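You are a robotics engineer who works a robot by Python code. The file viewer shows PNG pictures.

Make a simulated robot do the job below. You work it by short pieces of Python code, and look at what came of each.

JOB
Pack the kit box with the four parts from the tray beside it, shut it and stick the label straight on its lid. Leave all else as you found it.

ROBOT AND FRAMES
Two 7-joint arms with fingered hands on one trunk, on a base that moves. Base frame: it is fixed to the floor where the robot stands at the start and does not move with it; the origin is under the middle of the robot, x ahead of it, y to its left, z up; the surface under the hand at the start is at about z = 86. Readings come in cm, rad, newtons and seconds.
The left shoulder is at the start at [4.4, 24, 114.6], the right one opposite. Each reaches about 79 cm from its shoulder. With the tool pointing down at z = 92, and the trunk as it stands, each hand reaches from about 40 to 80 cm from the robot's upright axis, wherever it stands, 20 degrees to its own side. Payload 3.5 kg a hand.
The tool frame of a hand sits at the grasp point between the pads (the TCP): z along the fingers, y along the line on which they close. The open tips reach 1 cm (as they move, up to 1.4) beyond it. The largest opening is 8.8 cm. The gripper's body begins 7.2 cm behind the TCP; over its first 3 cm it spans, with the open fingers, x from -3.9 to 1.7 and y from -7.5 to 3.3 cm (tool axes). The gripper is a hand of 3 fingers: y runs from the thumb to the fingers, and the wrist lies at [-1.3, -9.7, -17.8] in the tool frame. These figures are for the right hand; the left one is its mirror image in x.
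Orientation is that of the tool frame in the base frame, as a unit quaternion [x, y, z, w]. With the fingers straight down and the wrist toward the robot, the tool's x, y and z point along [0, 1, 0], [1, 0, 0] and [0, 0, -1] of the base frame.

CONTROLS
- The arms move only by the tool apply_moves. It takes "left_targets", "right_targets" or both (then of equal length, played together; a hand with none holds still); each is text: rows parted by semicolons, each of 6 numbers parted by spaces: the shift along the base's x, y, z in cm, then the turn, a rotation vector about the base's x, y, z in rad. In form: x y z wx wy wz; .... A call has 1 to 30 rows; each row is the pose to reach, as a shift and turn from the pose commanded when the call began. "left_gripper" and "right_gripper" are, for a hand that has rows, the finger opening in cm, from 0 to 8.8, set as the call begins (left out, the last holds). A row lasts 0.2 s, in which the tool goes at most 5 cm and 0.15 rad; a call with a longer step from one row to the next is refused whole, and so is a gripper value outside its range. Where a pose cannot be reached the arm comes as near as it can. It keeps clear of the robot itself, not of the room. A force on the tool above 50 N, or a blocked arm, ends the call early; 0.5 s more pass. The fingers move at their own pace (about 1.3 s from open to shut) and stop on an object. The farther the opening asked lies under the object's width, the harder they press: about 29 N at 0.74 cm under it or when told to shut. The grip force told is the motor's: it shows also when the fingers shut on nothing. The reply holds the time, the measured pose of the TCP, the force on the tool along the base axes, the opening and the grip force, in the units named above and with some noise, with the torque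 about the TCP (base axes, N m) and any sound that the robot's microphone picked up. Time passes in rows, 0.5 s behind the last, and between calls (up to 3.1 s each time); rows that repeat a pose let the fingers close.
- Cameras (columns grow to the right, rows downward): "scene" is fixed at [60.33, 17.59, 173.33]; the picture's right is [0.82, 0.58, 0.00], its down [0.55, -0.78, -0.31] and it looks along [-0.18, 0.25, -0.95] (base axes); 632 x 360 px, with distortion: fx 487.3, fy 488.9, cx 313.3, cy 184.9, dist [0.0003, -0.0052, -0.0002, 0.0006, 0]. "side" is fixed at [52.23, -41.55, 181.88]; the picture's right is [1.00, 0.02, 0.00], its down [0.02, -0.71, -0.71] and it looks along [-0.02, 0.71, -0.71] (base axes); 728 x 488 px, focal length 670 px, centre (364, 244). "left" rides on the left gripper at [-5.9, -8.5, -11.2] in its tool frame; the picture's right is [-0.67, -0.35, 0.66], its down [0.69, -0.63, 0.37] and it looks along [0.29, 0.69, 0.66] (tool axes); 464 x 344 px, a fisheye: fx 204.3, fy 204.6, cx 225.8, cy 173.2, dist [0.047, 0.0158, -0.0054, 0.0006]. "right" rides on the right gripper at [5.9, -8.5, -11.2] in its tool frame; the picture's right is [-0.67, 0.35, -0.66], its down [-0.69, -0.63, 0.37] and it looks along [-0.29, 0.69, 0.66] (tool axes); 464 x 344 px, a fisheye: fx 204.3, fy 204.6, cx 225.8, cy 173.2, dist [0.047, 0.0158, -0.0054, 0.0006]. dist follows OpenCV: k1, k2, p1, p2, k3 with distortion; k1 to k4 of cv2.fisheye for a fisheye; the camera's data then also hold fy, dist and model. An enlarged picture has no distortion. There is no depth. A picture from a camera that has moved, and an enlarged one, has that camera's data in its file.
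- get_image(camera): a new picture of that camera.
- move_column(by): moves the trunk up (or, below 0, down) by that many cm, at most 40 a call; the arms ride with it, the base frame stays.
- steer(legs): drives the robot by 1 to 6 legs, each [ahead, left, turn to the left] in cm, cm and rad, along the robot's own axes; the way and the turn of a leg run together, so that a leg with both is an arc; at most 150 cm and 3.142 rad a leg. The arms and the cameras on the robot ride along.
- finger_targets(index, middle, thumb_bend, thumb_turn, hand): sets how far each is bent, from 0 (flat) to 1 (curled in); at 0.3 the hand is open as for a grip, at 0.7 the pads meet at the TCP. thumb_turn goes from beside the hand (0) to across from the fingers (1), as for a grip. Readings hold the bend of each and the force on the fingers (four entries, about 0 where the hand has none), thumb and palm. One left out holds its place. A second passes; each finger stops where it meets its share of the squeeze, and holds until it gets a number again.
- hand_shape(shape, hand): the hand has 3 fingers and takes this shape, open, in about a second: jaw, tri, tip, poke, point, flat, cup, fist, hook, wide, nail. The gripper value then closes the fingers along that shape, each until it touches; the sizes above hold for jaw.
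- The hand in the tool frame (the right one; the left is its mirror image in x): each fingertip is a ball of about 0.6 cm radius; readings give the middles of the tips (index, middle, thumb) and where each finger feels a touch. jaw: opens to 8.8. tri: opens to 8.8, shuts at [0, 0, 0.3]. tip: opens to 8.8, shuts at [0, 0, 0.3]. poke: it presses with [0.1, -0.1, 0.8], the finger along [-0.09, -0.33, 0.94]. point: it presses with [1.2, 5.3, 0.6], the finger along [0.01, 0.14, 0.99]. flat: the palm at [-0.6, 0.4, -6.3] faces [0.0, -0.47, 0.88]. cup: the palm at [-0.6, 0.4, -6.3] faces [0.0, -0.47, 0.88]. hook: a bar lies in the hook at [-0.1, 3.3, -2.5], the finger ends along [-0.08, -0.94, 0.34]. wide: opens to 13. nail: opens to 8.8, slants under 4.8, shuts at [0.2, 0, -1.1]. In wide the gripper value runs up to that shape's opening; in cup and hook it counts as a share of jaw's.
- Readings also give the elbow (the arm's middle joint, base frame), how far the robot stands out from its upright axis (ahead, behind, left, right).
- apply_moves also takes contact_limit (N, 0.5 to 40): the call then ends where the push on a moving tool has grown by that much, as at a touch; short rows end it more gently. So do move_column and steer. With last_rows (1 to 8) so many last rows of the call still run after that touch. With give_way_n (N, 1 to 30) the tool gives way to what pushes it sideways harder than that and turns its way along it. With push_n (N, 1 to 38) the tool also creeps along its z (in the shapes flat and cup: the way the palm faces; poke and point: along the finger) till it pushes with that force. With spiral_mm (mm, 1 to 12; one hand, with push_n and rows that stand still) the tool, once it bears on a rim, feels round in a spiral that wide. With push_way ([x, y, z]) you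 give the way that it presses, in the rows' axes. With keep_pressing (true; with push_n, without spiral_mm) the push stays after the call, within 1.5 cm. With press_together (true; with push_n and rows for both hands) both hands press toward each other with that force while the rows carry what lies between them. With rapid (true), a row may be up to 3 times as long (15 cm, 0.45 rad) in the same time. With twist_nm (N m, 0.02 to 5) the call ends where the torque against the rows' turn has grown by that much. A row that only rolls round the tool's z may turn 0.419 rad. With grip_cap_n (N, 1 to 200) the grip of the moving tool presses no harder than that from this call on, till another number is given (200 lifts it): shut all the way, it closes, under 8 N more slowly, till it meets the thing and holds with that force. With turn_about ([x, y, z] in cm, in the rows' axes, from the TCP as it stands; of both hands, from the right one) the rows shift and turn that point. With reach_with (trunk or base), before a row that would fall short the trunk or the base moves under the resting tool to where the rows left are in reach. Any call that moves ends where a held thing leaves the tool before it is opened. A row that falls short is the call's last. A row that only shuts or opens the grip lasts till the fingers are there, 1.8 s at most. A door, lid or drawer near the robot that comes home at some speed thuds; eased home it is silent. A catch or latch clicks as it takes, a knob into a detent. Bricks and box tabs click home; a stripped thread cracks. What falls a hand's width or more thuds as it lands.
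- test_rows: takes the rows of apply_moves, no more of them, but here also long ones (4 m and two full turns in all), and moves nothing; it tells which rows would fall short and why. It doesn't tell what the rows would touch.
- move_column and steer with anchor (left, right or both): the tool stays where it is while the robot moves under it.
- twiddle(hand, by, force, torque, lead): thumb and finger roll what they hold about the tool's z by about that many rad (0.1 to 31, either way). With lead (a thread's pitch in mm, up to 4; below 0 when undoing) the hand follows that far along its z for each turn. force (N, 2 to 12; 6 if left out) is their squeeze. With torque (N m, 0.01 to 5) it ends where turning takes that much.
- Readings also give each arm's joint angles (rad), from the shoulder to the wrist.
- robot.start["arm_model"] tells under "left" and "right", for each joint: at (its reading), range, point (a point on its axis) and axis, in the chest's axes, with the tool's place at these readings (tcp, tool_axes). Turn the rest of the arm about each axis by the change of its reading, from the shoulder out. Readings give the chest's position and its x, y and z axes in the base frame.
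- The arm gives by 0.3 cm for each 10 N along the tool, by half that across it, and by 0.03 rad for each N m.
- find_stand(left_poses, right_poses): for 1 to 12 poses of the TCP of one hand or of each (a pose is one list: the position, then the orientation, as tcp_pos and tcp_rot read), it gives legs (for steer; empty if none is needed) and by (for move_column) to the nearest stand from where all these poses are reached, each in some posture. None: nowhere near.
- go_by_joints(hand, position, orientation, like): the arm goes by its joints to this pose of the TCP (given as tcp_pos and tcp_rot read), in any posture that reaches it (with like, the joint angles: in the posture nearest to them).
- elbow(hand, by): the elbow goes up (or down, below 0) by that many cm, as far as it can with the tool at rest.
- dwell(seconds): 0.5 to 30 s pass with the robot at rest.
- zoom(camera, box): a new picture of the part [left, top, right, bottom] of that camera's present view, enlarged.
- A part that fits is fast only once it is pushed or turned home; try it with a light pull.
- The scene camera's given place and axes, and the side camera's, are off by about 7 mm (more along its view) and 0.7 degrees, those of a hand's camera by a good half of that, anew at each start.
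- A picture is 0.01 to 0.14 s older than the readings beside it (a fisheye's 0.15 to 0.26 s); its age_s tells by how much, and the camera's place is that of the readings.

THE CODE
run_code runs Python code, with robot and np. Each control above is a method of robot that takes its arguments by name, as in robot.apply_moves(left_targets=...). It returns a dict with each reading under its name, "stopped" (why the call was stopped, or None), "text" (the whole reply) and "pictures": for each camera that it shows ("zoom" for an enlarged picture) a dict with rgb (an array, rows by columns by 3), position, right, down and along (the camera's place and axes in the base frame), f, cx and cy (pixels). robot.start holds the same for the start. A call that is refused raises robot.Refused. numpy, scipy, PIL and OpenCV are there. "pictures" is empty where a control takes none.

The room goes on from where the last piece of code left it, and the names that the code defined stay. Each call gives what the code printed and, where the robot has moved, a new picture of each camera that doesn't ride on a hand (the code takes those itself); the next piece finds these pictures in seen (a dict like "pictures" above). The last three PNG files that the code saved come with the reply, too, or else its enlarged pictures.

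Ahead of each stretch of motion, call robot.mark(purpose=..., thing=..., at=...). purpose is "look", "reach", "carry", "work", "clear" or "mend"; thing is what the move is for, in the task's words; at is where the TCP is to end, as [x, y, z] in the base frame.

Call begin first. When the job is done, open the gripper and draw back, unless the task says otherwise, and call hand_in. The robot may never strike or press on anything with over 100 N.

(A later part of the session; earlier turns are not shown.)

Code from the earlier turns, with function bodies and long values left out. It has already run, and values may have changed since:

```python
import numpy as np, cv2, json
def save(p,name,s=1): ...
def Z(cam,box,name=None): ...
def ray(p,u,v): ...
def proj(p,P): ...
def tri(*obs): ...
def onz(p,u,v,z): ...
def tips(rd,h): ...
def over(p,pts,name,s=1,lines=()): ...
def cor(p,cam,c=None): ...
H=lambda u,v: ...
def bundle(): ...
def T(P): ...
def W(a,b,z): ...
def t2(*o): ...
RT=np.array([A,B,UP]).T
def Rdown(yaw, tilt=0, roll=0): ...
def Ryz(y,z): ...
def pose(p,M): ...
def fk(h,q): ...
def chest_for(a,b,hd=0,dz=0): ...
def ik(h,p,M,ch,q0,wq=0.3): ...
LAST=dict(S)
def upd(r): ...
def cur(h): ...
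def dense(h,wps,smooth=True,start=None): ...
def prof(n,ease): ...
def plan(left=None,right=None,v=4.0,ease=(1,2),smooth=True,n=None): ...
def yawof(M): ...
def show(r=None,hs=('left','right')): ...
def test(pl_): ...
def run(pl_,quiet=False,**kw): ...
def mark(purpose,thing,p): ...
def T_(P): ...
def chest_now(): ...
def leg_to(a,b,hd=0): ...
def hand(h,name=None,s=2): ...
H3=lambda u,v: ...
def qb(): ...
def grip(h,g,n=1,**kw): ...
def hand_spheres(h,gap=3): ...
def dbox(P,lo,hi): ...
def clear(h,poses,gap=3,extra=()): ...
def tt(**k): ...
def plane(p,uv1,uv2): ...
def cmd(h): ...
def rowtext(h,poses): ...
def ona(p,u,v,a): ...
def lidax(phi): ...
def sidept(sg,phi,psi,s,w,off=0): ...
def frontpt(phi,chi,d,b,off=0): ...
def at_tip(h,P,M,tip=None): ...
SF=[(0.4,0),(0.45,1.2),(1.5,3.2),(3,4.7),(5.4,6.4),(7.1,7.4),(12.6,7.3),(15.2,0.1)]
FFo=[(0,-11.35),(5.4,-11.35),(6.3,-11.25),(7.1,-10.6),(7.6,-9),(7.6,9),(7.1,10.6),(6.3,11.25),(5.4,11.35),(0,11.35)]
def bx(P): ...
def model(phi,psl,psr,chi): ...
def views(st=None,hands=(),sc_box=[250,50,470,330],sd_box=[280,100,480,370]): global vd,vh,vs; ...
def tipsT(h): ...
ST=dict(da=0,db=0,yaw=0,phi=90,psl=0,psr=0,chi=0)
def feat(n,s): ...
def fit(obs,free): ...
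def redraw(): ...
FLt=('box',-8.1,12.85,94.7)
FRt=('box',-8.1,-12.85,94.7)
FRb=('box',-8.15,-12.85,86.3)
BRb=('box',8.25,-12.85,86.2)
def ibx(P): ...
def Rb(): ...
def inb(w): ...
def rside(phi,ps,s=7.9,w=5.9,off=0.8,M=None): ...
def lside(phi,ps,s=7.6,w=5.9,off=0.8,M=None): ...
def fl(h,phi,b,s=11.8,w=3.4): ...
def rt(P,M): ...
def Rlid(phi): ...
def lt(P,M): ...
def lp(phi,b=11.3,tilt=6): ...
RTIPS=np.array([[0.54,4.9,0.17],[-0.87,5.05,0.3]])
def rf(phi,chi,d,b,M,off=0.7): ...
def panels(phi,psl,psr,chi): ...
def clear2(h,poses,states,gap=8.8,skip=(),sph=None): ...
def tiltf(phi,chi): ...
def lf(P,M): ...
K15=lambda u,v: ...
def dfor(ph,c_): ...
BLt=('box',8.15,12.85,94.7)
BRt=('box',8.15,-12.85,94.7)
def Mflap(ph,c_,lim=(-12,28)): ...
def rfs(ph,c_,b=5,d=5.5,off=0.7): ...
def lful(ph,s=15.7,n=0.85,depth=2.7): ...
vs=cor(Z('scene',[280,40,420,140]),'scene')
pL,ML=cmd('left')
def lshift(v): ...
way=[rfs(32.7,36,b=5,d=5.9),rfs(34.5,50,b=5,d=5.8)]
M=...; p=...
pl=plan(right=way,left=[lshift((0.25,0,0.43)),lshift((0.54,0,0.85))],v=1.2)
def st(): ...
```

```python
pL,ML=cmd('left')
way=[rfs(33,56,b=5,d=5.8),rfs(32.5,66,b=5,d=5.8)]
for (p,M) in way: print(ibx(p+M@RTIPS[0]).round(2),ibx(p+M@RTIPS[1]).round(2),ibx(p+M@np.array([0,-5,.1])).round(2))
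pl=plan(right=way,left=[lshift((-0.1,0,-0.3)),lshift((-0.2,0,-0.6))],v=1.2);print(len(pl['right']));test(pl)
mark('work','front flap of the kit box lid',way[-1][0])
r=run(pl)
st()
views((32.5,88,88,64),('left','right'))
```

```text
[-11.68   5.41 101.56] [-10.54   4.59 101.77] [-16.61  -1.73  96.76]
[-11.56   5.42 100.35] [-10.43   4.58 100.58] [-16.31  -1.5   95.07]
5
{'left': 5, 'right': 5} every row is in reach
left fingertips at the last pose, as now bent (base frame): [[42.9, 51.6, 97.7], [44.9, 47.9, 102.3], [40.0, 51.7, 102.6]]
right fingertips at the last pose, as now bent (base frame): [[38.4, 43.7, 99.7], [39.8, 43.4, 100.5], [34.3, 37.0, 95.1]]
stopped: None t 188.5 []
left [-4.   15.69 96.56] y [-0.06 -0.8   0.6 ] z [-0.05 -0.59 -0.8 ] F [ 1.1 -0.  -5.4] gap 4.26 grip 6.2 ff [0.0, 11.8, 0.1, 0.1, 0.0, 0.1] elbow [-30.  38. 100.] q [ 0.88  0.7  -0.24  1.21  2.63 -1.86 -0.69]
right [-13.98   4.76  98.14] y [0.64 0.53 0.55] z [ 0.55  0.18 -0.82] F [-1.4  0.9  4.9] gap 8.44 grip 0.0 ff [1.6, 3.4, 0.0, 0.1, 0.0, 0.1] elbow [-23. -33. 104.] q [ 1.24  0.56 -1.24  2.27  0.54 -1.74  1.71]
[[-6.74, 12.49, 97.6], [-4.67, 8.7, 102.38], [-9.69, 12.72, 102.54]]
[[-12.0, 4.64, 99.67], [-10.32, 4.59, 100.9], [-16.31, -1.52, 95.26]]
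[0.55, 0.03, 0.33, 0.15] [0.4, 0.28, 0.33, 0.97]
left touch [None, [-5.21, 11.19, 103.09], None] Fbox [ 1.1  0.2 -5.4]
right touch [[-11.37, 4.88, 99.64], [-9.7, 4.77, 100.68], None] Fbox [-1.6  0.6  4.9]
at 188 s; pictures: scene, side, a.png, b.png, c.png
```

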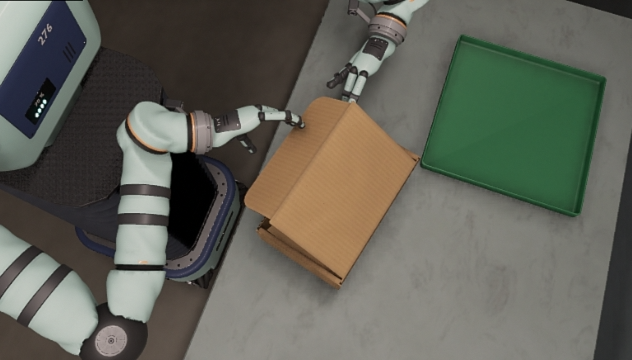

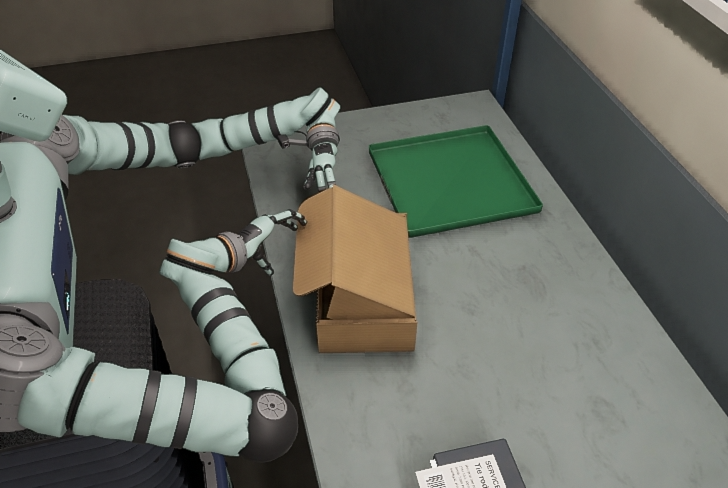

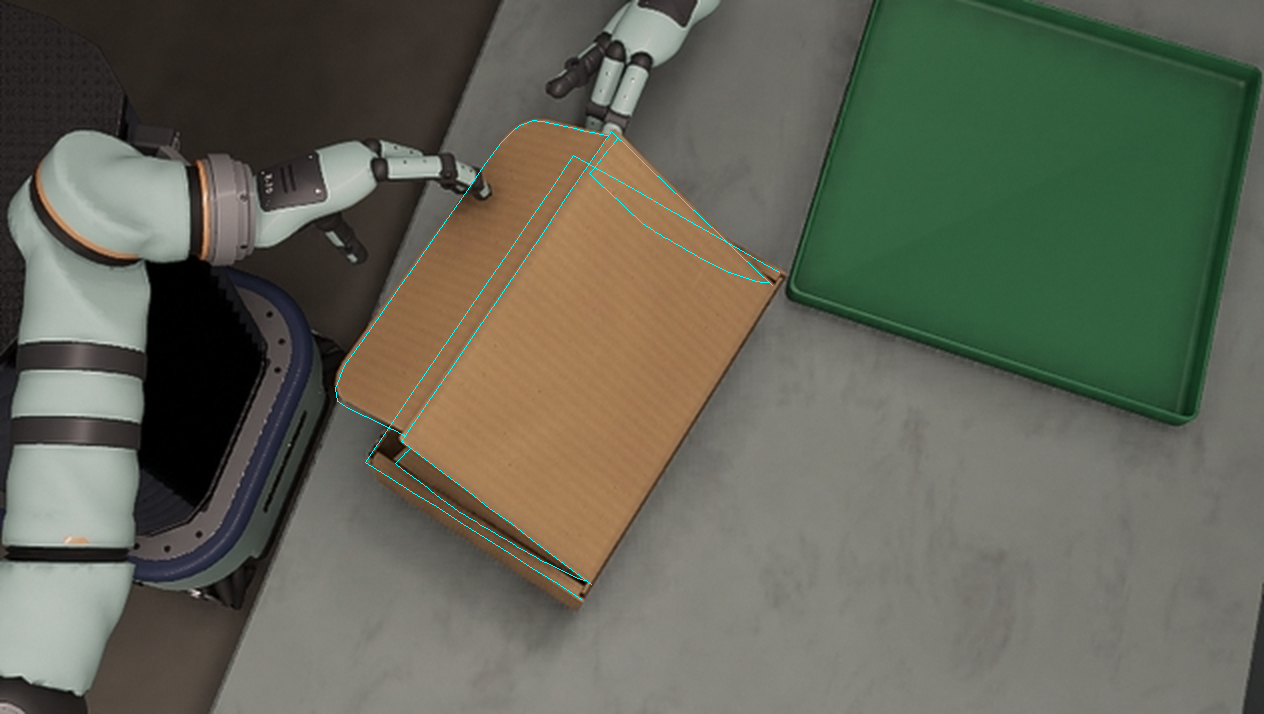

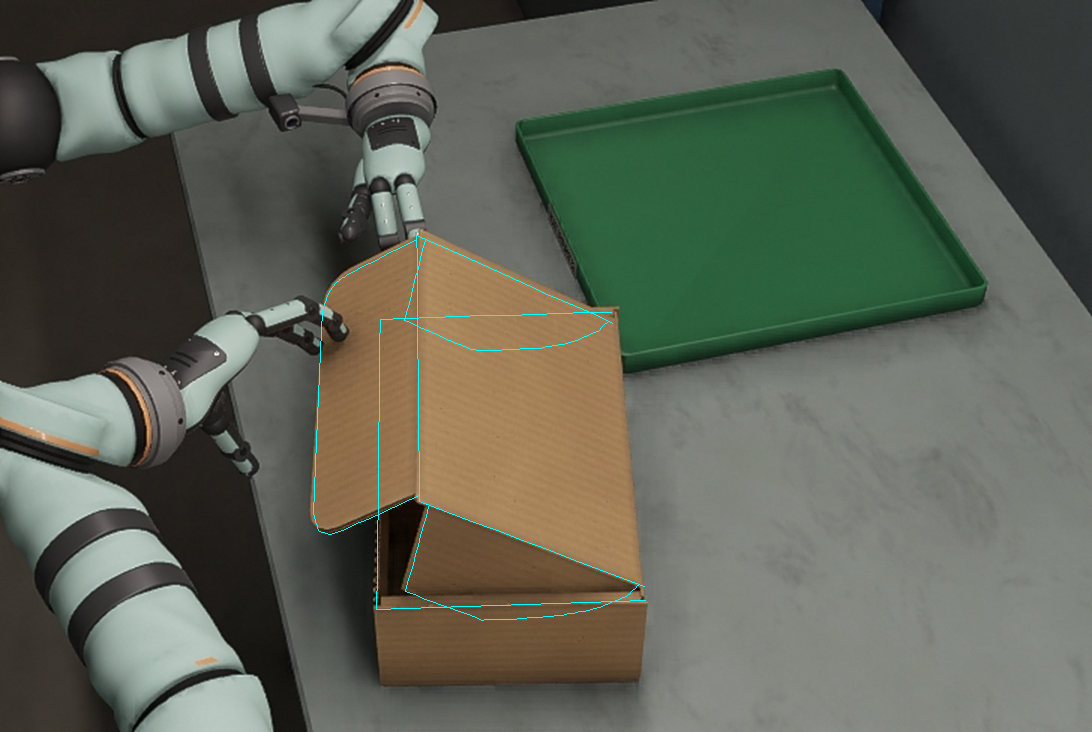

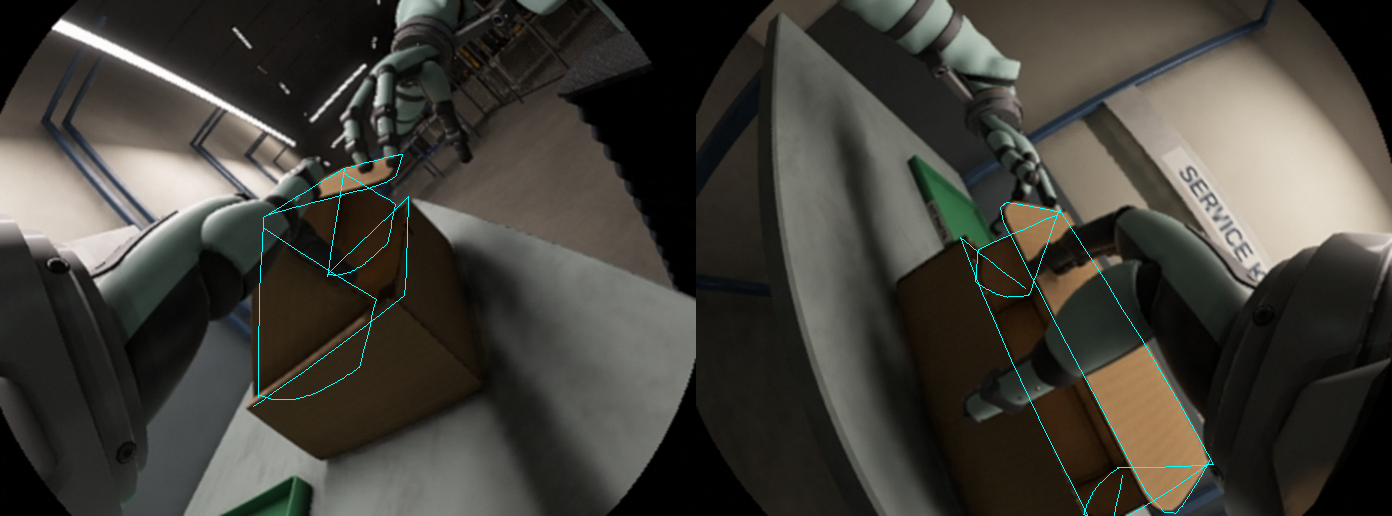

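```python
fit([(vs,2,(786,274),BLt),(vs,2,(584,595),BRt),(vs,2,(366,460),FRt),(vd,1.5,(374,607),FRt),(vd,1.5,(380,686),FRb),(vd,1.5,(640,680),BRb),(vd,1.5,(647,599),BRt),(vd,1.5,(618,308),BLt),
 (vd,1.5,(416,494),('F',0,-11.35)),(vs,2,(401,431),('F',0,-11.35)),(vd,1.5,(421,233),('F',0,11.35)),(vd,1.5,(311,512),('F',7.6,-9.2)),(vs,2,(342,363),('F',7.6,-7.5))],['da','db','yaw','phi','chi'])
st();S=(ST['phi'],88,88,ST['chi'])
vr=cor(Z('right',[180,100,280,200]),'right'); over(vr,[],'a.png',2,model(*S))
vl=cor(Z('left',[130,70,290,220]),'left'); over(vl,[],'b.png',2,model(*S))
v2=cor(Z('scene',[280,60,400,150]),'scene');over(v2,[],'c.png',2,model(*S))
```

```text
{'da': -0.7, 'db': 0.13, 'yaw': -13.88, 'phi': 31.81, 'psl': 88.0, 'psr': 88.0, 'chi': 62.5} res [-0.7, -0.1, -1.1, 1.2, 1.1, -1.4, 1.2, -1.4, 1.4, 0.5, -0.5, 1.3, -1.7, 0.1, -1.5, 2.0, 0.6, -0.1, 3.0, -0.0, -0.5, 3.4, -0.1, 0.1, 9.4, -11.7]
[[-7.07, 12.15, 97.6], [-4.95, 8.39, 102.38], [-10.03, 12.34, 102.54]]
[[-12.21, 4.22, 99.67], [-10.53, 4.2, 100.9], [-16.42, -2.0, 95.26]]
[0.55, 0.03, 0.33, 0.15] [0.4, 0.28, 0.33, 0.97]
left touch [None, [-5.52, 10.88, 103.09], None] Fbox [ 1.1  0.3 -5.4]
right touch [[-11.59, 4.47, 99.64], [-9.91, 4.38, 100.68], None] Fbox [-1.6  0.6  4.9]
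at 188 s; pictures: a.png, b.png, c.png
```

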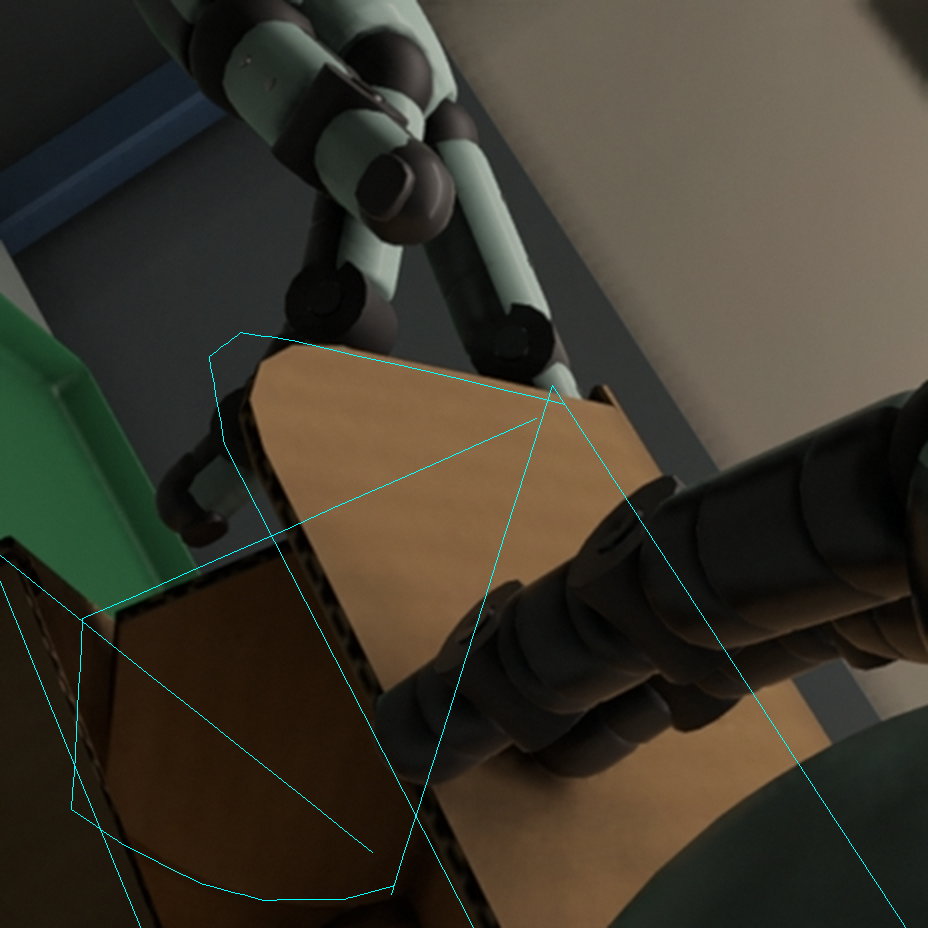

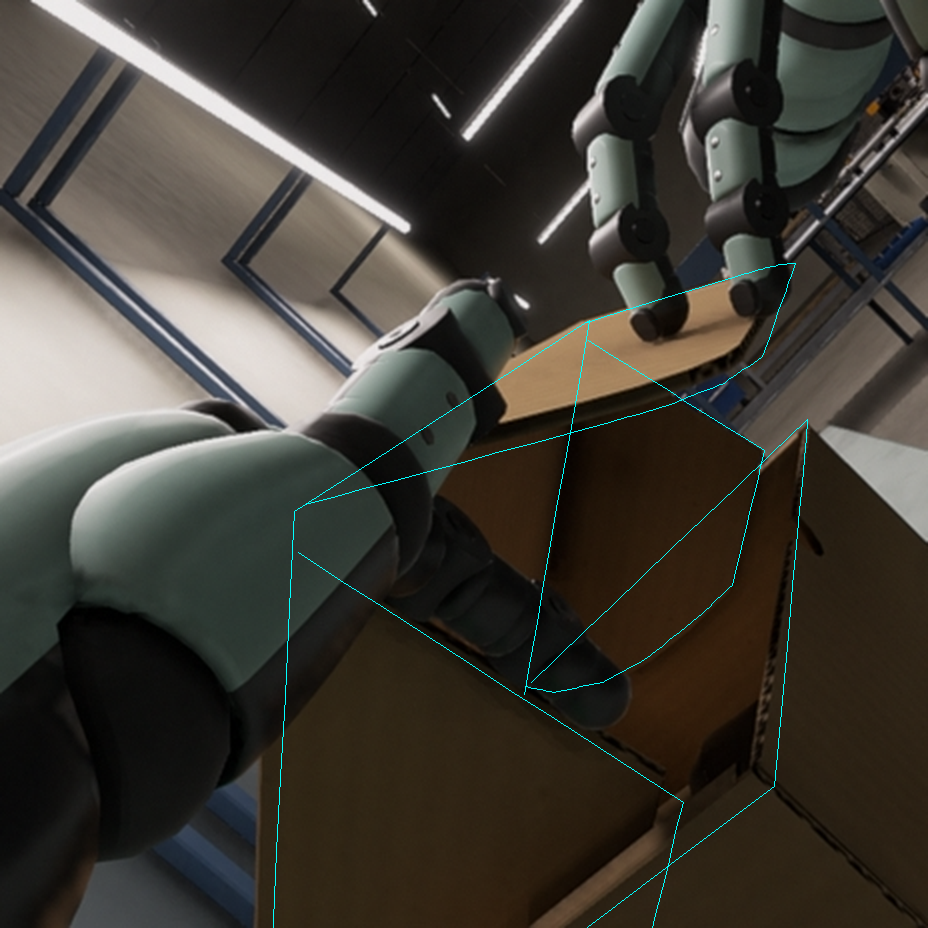

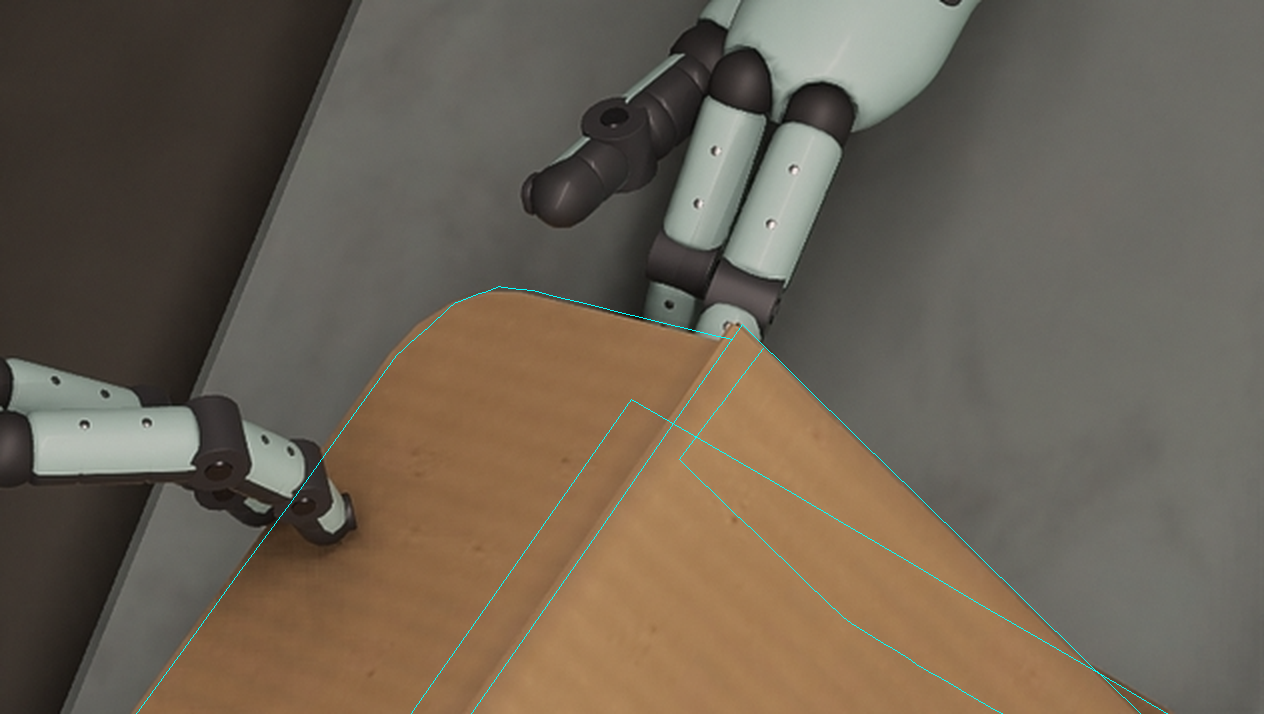

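```python
pL,ML=cmd('left')
way=[rfs(32.5,72,b=4.8,d=5.4),rfs(33,81,b=4.8,d=5.1)]
for (p,M) in way: print(ibx(p+M@RTIPS[0]).round(2),ibx(p+M@RTIPS[1]).round(2),ibx(p+M@np.array([0,-5,.1])).round(2))
pl=plan(right=way,left=[lshift((-0.1,0,-0.2)),lshift((-0.25,0,-0.4))],v=1.0);print(len(pl['right']));test(pl)
mark('work','front flap of the kit box lid',way[-1][0])
r=run(pl)
st()
views((33,88,88,78),('left','right'))
```

```text
[-10.95   5.22 100.08] [ -9.82   4.38 100.3 ] [-15.59  -1.55  94.52]
[-10.19   5.23  99.77] [-9.07  4.37 99.99] [-14.66  -1.34  93.84]
5
{'left': 5, 'right': 5} every row is in reach
left fingertips at the last pose, as now bent (base frame): [[42.7, 51.6, 97.3], [45.0, 48.0, 102.1], [39.7, 51.7, 102.2]]
right fingertips at the last pose, as now bent (base frame): [[39.9, 43.8, 98.7], [41.5, 43.7, 100.0], [36.0, 37.7, 93.9]]
stopped: None t 190.0 []
left [-4.17 15.81 96.17] y [-0.05 -0.8   0.59] z [-0.06 -0.59 -0.8 ] F [ 6.  -0.1 -6.1] gap 4.26 grip 18.7 ff [0.0, 35.8, 0.0, 0.0, 0.0, 0.1] elbow [-30.  38. 100.] q [ 0.87  0.7  -0.24  1.22  2.63 -1.85 -0.68]
right [-12.52   4.81  97.15] y [0.62 0.49 0.61] z [ 0.6   0.21 -0.77] F [-7.9 -0.3  3.1] gap 8.76 grip 0.1 ff [0.1, 7.7, 0.0, 0.0, 0.0, 0.0] elbow [-24. -33. 104.] q [ 1.22  0.58 -1.29  2.22  0.37 -1.64  1.74]
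[[-7.25, 12.23, 97.21], [-4.64, 8.61, 102.04], [-10.16, 12.39, 102.18]]
[[-10.41, 5.19, 99.86], [-9.47, 4.21, 99.99], [-14.99, -1.49, 93.89]]
[0.55, 0.03, 0.33, 0.15] [0.3, 0.32, 0.3, 0.97]
left touch [None, [-5.34, 10.96, 102.63], None] Fbox [ 5.9  1.4 -6.1]
right touch [None, [-8.81, 4.24, 99.57], None] Fbox [-7.6 -2.2  3.1]
at 190 s; pictures: scene, side, a.png, b.png, c.png
```

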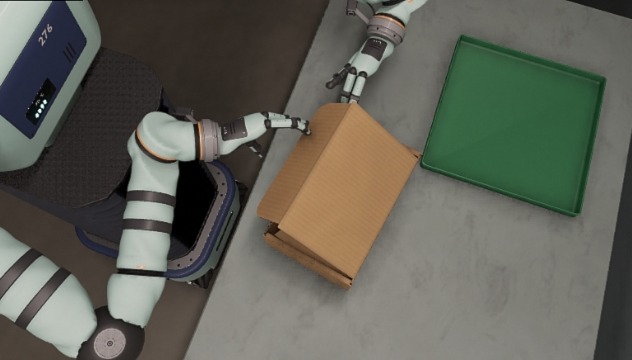

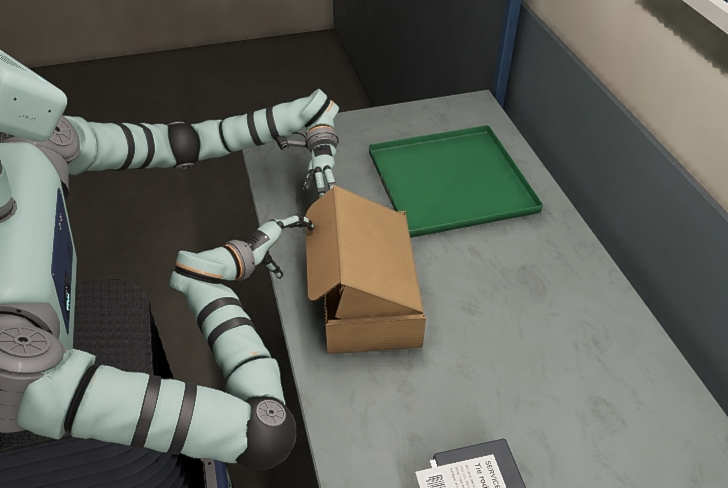

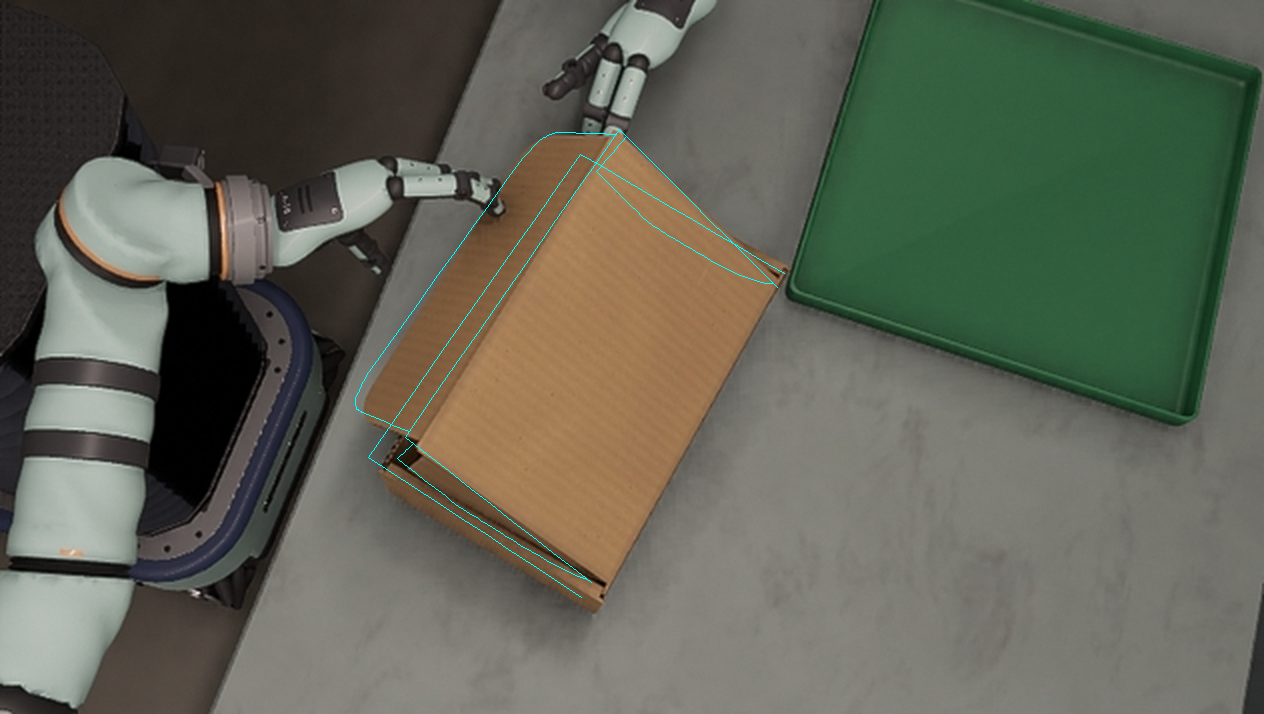

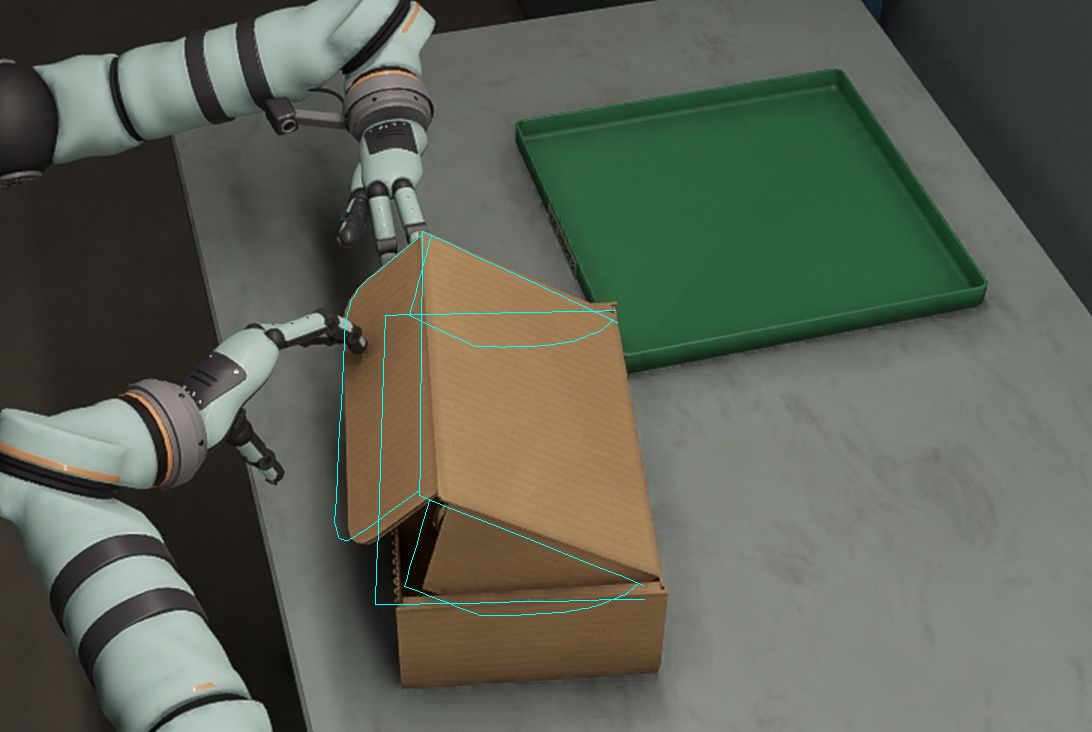

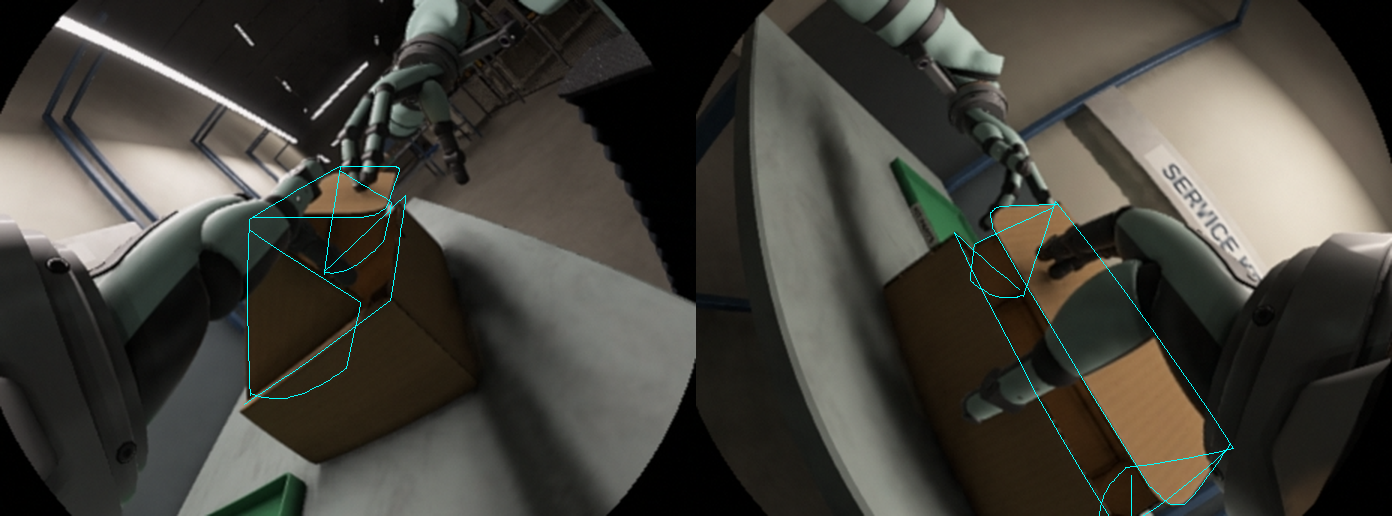

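```python
fit([(vs,2,(785,269),BLt),(vs,2,(604,598),BRt),(vs,2,(381,469),FRt),(vd,1.5,(397,608),FRt),(vd,1.5,(402,688),FRb),(vd,1.5,(659,671),BRb),(vd,1.5,(667,590),BRt),(vd,1.5,(617,304),BLt),
 (vd,1.5,(437,495),('F',0,-11.35)),(vs,2,(421,442),('F',0,-11.35)),(vd,1.5,(423,233),('F',0,11.35)),(vd,1.5,(348,525),('F',7.6,-9.2))],['da','db','yaw','phi','chi'])
st();redraw()
print('crease',frontpt(ST['phi'],ST['chi'],0,0))
```

```text
{'da': -0.01, 'db': 0.21, 'yaw': -11.16, 'phi': 32.31, 'psl': 88.0, 'psr': 88.0, 'chi': 74.86} res [2.3, -1.0, 0.1, 0.8, 1.1, 0.2, -0.1, -1.2, 0.0, 0.0, -0.7, 1.5, -1.9, 0.2, -0.9, 0.7, 1.2, -2.1, 2.0, 0.1, 0.0, 2.6, -0.6, 1.4]
[[-7.32, 12.35, 97.21], [-4.89, 8.61, 102.04], [-10.22, 12.64, 102.18]]
[[-10.81, 5.46, 99.86], [-9.92, 4.45, 99.99], [-15.71, -0.99, 93.89]]
[0.55, 0.03, 0.33, 0.15] [0.3, 0.32, 0.3, 0.97]
left touch [None, [-5.48, 10.99, 102.63], None] Fbox [ 5.9  1.1 -6.1]
right touch [None, [-9.26, 4.44, 99.57], None] Fbox [-7.7 -1.8  3.1]
crease [ -5.23820116   0.         103.14851455]
at 190 s; pictures: a.png, b.png, c.png
```

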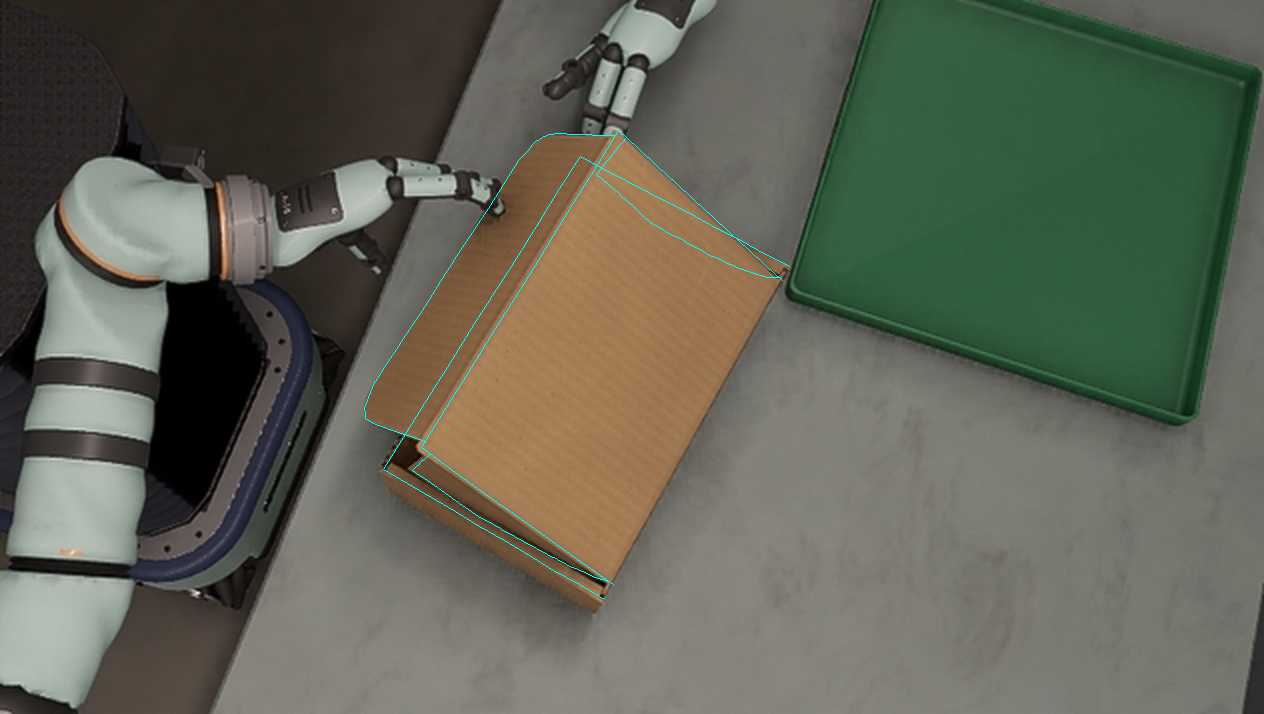

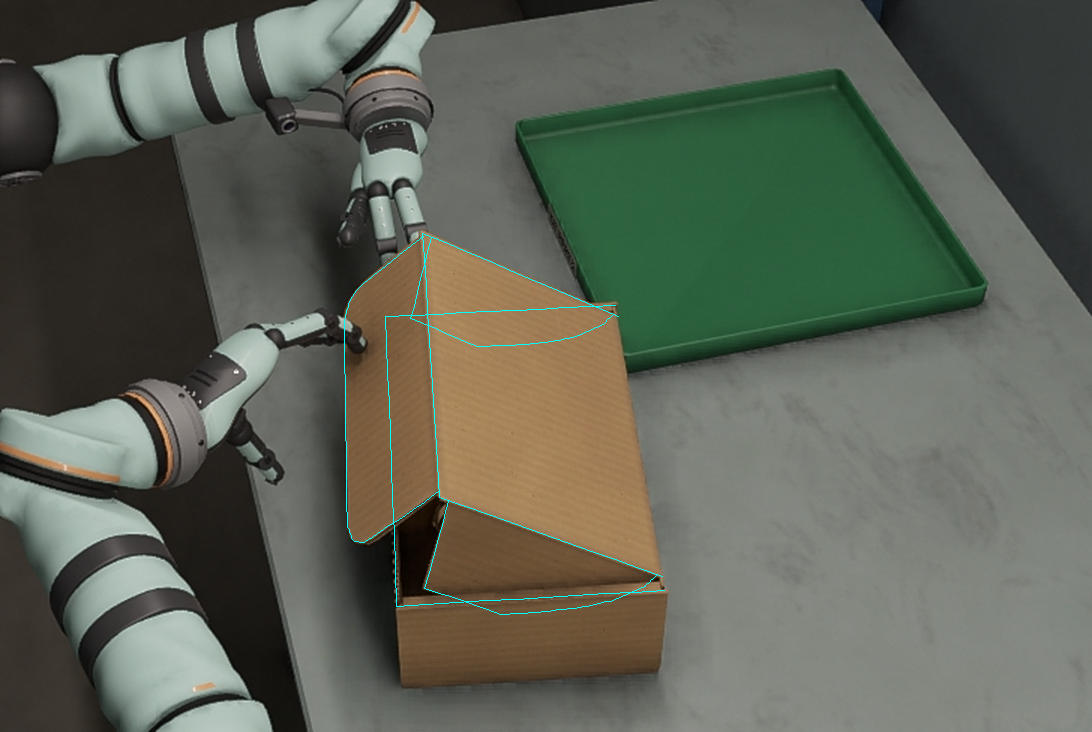

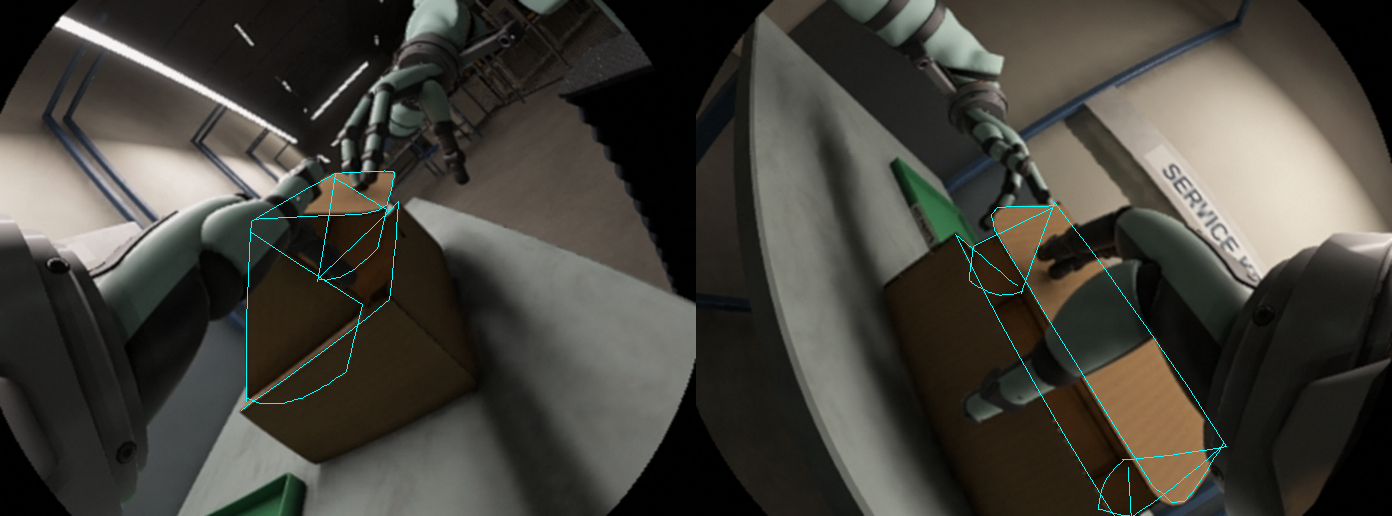

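```python
pL,ML=cmd('left')
way=[rfs(33,68,b=5.2,d=5.7,off=0.7),rfs(33.5,57,b=5.6,d=5.7,off=0.75)]
for (p,M) in way: print(ibx(p+M@RTIPS[0]).round(2),ibx(p+M@RTIPS[1]).round(2),ibx(p+M@np.array([0,-5,.1])).round(2))
pl=plan(right=way,left=[lshift((-0.15,0,-0.1)),lshift((-0.3,0.1,-0.55))],v=1.4);print(len(pl['right']));test(pl)
mark('work','front flap of the kit box lid',way[-1][0])
r=run(pl)
st()
views((33.5,88,88,57),('left','right'))
```

```text
[-11.33   5.62 100.39] [-10.21   4.78 100.61] [-16.06  -1.26  95.04]
[-11.53   6.01 101.7 ] [-10.39   5.19 101.92] [-16.45  -1.12  96.89]
5
{'left': 5, 'right': 5} every row is in reach
left fingertips at the last pose, as now bent (base frame): [[42.4, 51.7, 96.7], [45.1, 48.1, 101.6], [39.4, 51.8, 101.6]]
right fingertips at the last pose, as now bent (base frame): [[39.2, 44.9, 101.6], [40.5, 44.1, 101.7], [34.8, 37.3, 96.9]]
stopped: None t 191.8 []
left [-4.5  15.94 95.66] y [-0.06 -0.8   0.6 ] z [-0.05 -0.6  -0.8 ] F [ 0.6 -0.5 -0.9] gap 4.26 grip 0.6 ff [0.0, 0.8, 0.0, 0.0, 0.0, 0.0] elbow [-30.  38.  99.] q [ 0.85  0.7  -0.23  1.23  2.63 -1.85 -0.7 ]
right [-13.23   5.11  99.52] y [0.66 0.57 0.5 ] z [ 0.5   0.16 -0.85] F [-2.4 -0.3  1.7] gap 8.79 grip 0.2 ff [0.1, 2.0, 0.1, 0.0, 0.0, 0.0] elbow [-22. -32. 107.] q [ 1.31  0.57 -1.19  2.24  0.69 -1.7   1.66]
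[[-7.7, 12.42, 96.7], [-5.83, 8.56, 102.1], [-10.65, 12.76, 101.64]]
[[-11.5, 5.99, 101.62], [-10.46, 5.16, 101.9], [-16.59, -1.26, 96.87]]
[0.55, 0.0, 0.33, 0.15] [0.3, 0.3, 0.29, 0.97]
left touch [None, [-6.4, 10.85, 102.87], None] Fbox [ 0.7 -0.4 -0.9]
right touch [None, [-9.73, 5.17, 101.62], None] Fbox [-2.3 -0.8  1.7]
at 192 s; pictures: scene, side, a.png, b.png, c.png
```

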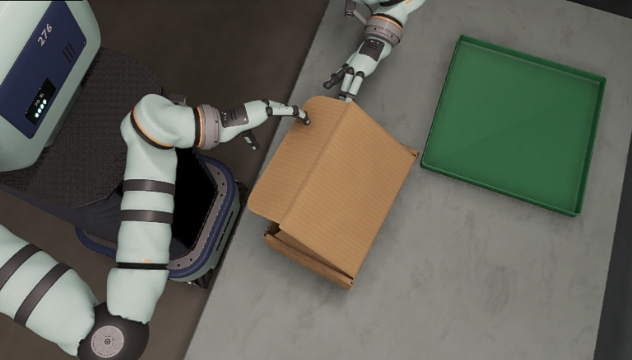

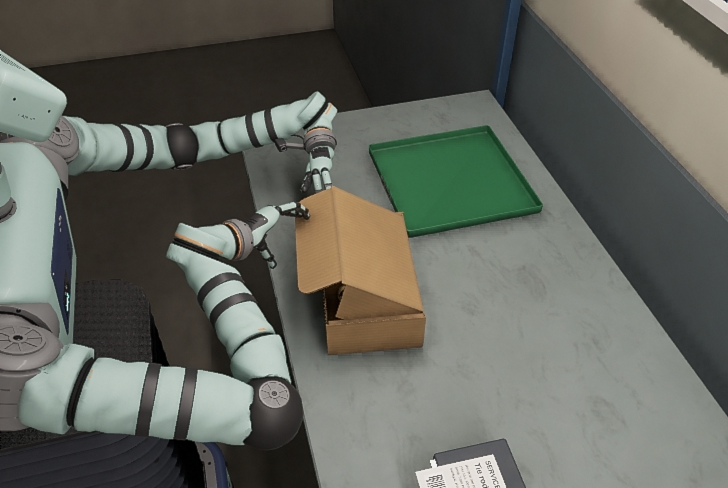

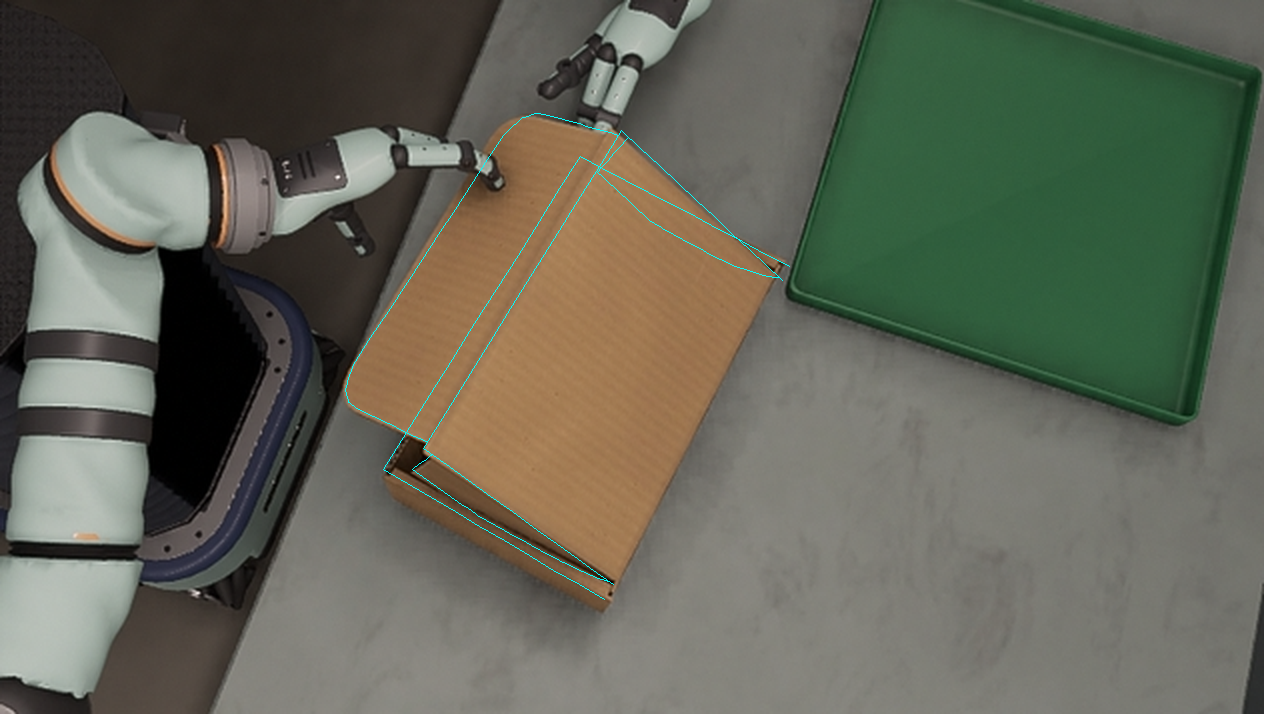

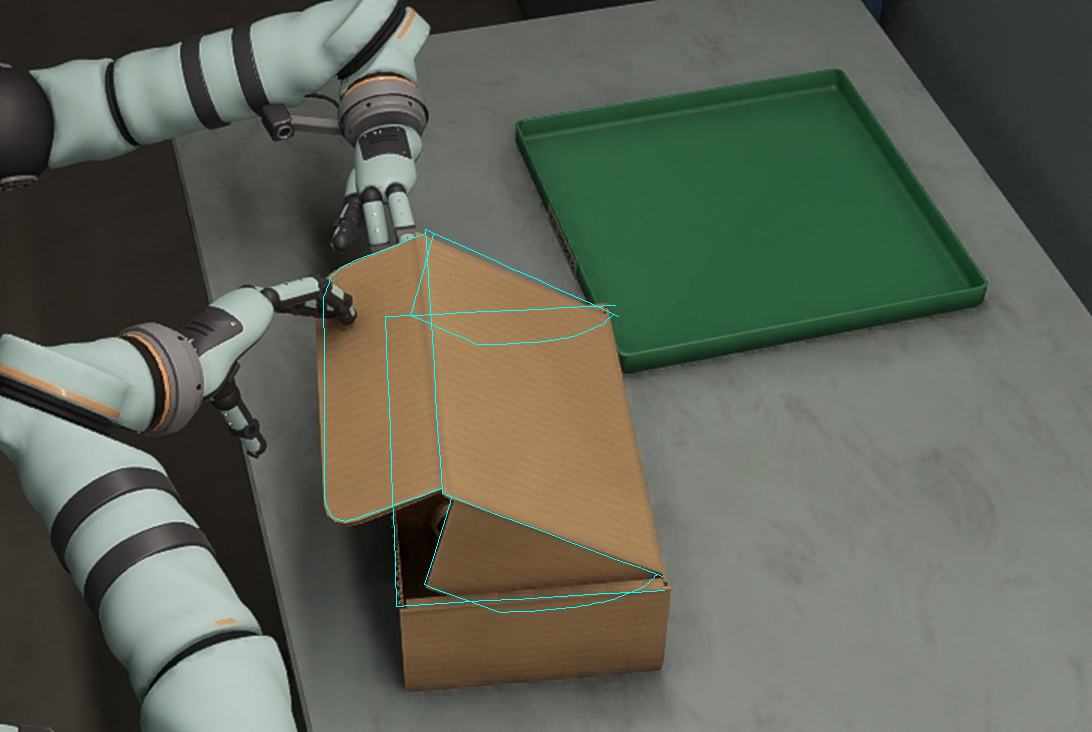

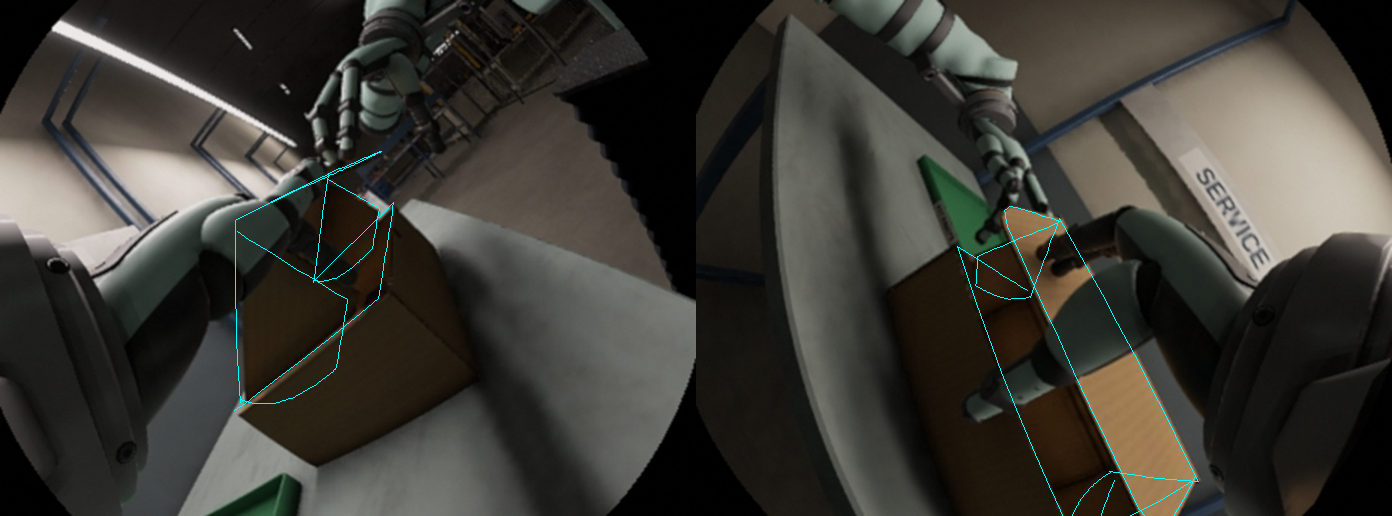

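```python
fit([(vs,2,(780,262),BLt),(vs,2,(613,595),BRt),(vs,2,(386,472),FRt),(vd,1.5,(401,611),FRt),(vd,1.5,(406,690),FRb),(vd,1.5,(661,669),BRb),(vd,1.5,(670,590),BRt),(vd,1.5,(609,306),BLt),
 (vd,1.5,(441,491),('F',0,-11.35)),(vs,2,(425,444),('F',0,-11.35)),(vd,1.5,(418,235),('F',0,11.35)),(vd,1.5,(325,503),('F',7.6,-9.2))],['da','db','yaw','phi','chi'])
st()
pL,ML=cmd('left');p0,M0=cur('left')
TL=(tipsT('left')-p0)@M0;print('tool tips',TL.round(2))
FTm2=TL[1].copy()
def lt(P,M=None): 
    M=ML if M is None else M
    return (bx(np.array(P,float))-M@FTm2,M)
t0=ibx(pL+ML@FTm2);print(t0)
way=[lt(t0+np.array([-0.3,1.8,-0.1])),lt((-6.5,12.6,101.2)),lt((-7.2,12.8,98.5)),lt((-7.45,12.3,96.2)),lt((-7.45,12.2,95.6))]
pl=plan(left=way,v=2.0);print(len(pl['left']));test(pl)
for p,M in pl['left']: print([ibx(p+M@t).round(2).tolist() for t in TL])
```

```text
{'da': -0.12, 'db': 0.26, 'yaw': -9.61, 'phi': 33.1, 'psl': 88.0, 'psr': 88.0, 'chi': 54.38} res [2.5, -0.6, -1.8, 1.5, -0.6, 0.8, -0.2, -1.8, -0.1, 0.1, -0.1, 0.5, -1.8, -2.1, -0.2, -1.9, 2.1, -0.1, 1.7, 0.8, 0.3, 0.8, -0.9, 0.6]
[[-7.25, 12.59, 96.7], [-5.48, 8.68, 102.1], [-10.19, 13.01, 101.64]]
[[-11.22, 6.26, 101.62], [-10.2, 5.4, 101.9], [-16.5, -0.85, 96.87]]
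[0.55, 0.0, 0.33, 0.15] [0.3, 0.3, 0.29, 0.97]
left touch [None, [-5.98, 10.98, 102.87], None] Fbox [ 0.7 -0.4 -0.9]
right touch [None, [-9.47, 5.39, 101.62], None] Fbox [-2.3 -0.7  1.7]
tool tips [[-0.49  2.31  0.43]
 [ 0.92  8.78 -1.48]
 [-3.4   4.72 -3.92]]
[ -5.49042406   8.70695399 102.08770872]
7
{'left': 7} every row is in reach
left fingertips at the last pose, as now bent (base frame): [[40.0, 54.9, 90.2], [42.3, 51.3, 95.7], [37.1, 55.0, 95.1]]
[[-7.4, 13.49, 96.67], [-5.63, 9.58, 102.07], [-10.34, 13.91, 101.61]]
[[-7.76, 15.26, 96.43], [-5.99, 11.35, 101.83], [-10.7, 15.68, 101.37]]
[[-8.37, 16.58, 95.52], [-6.6, 12.67, 100.92], [-11.31, 17.0, 100.46]]
[[-8.84, 16.71, 93.76], [-7.07, 12.8, 99.16], [-11.78, 17.14, 98.7]]
[[-9.14, 16.51, 91.98], [-7.37, 12.6, 97.38], [-12.08, 16.93, 96.92]]
[[-9.22, 16.21, 90.8], [-7.45, 12.3, 96.2], [-12.16, 16.63, 95.74]]
[[-9.22, 16.11, 90.2], [-7.45, 12.2, 95.6], [-12.16, 16.53, 95.14]]
at 192 s; pictures: scene, side
```

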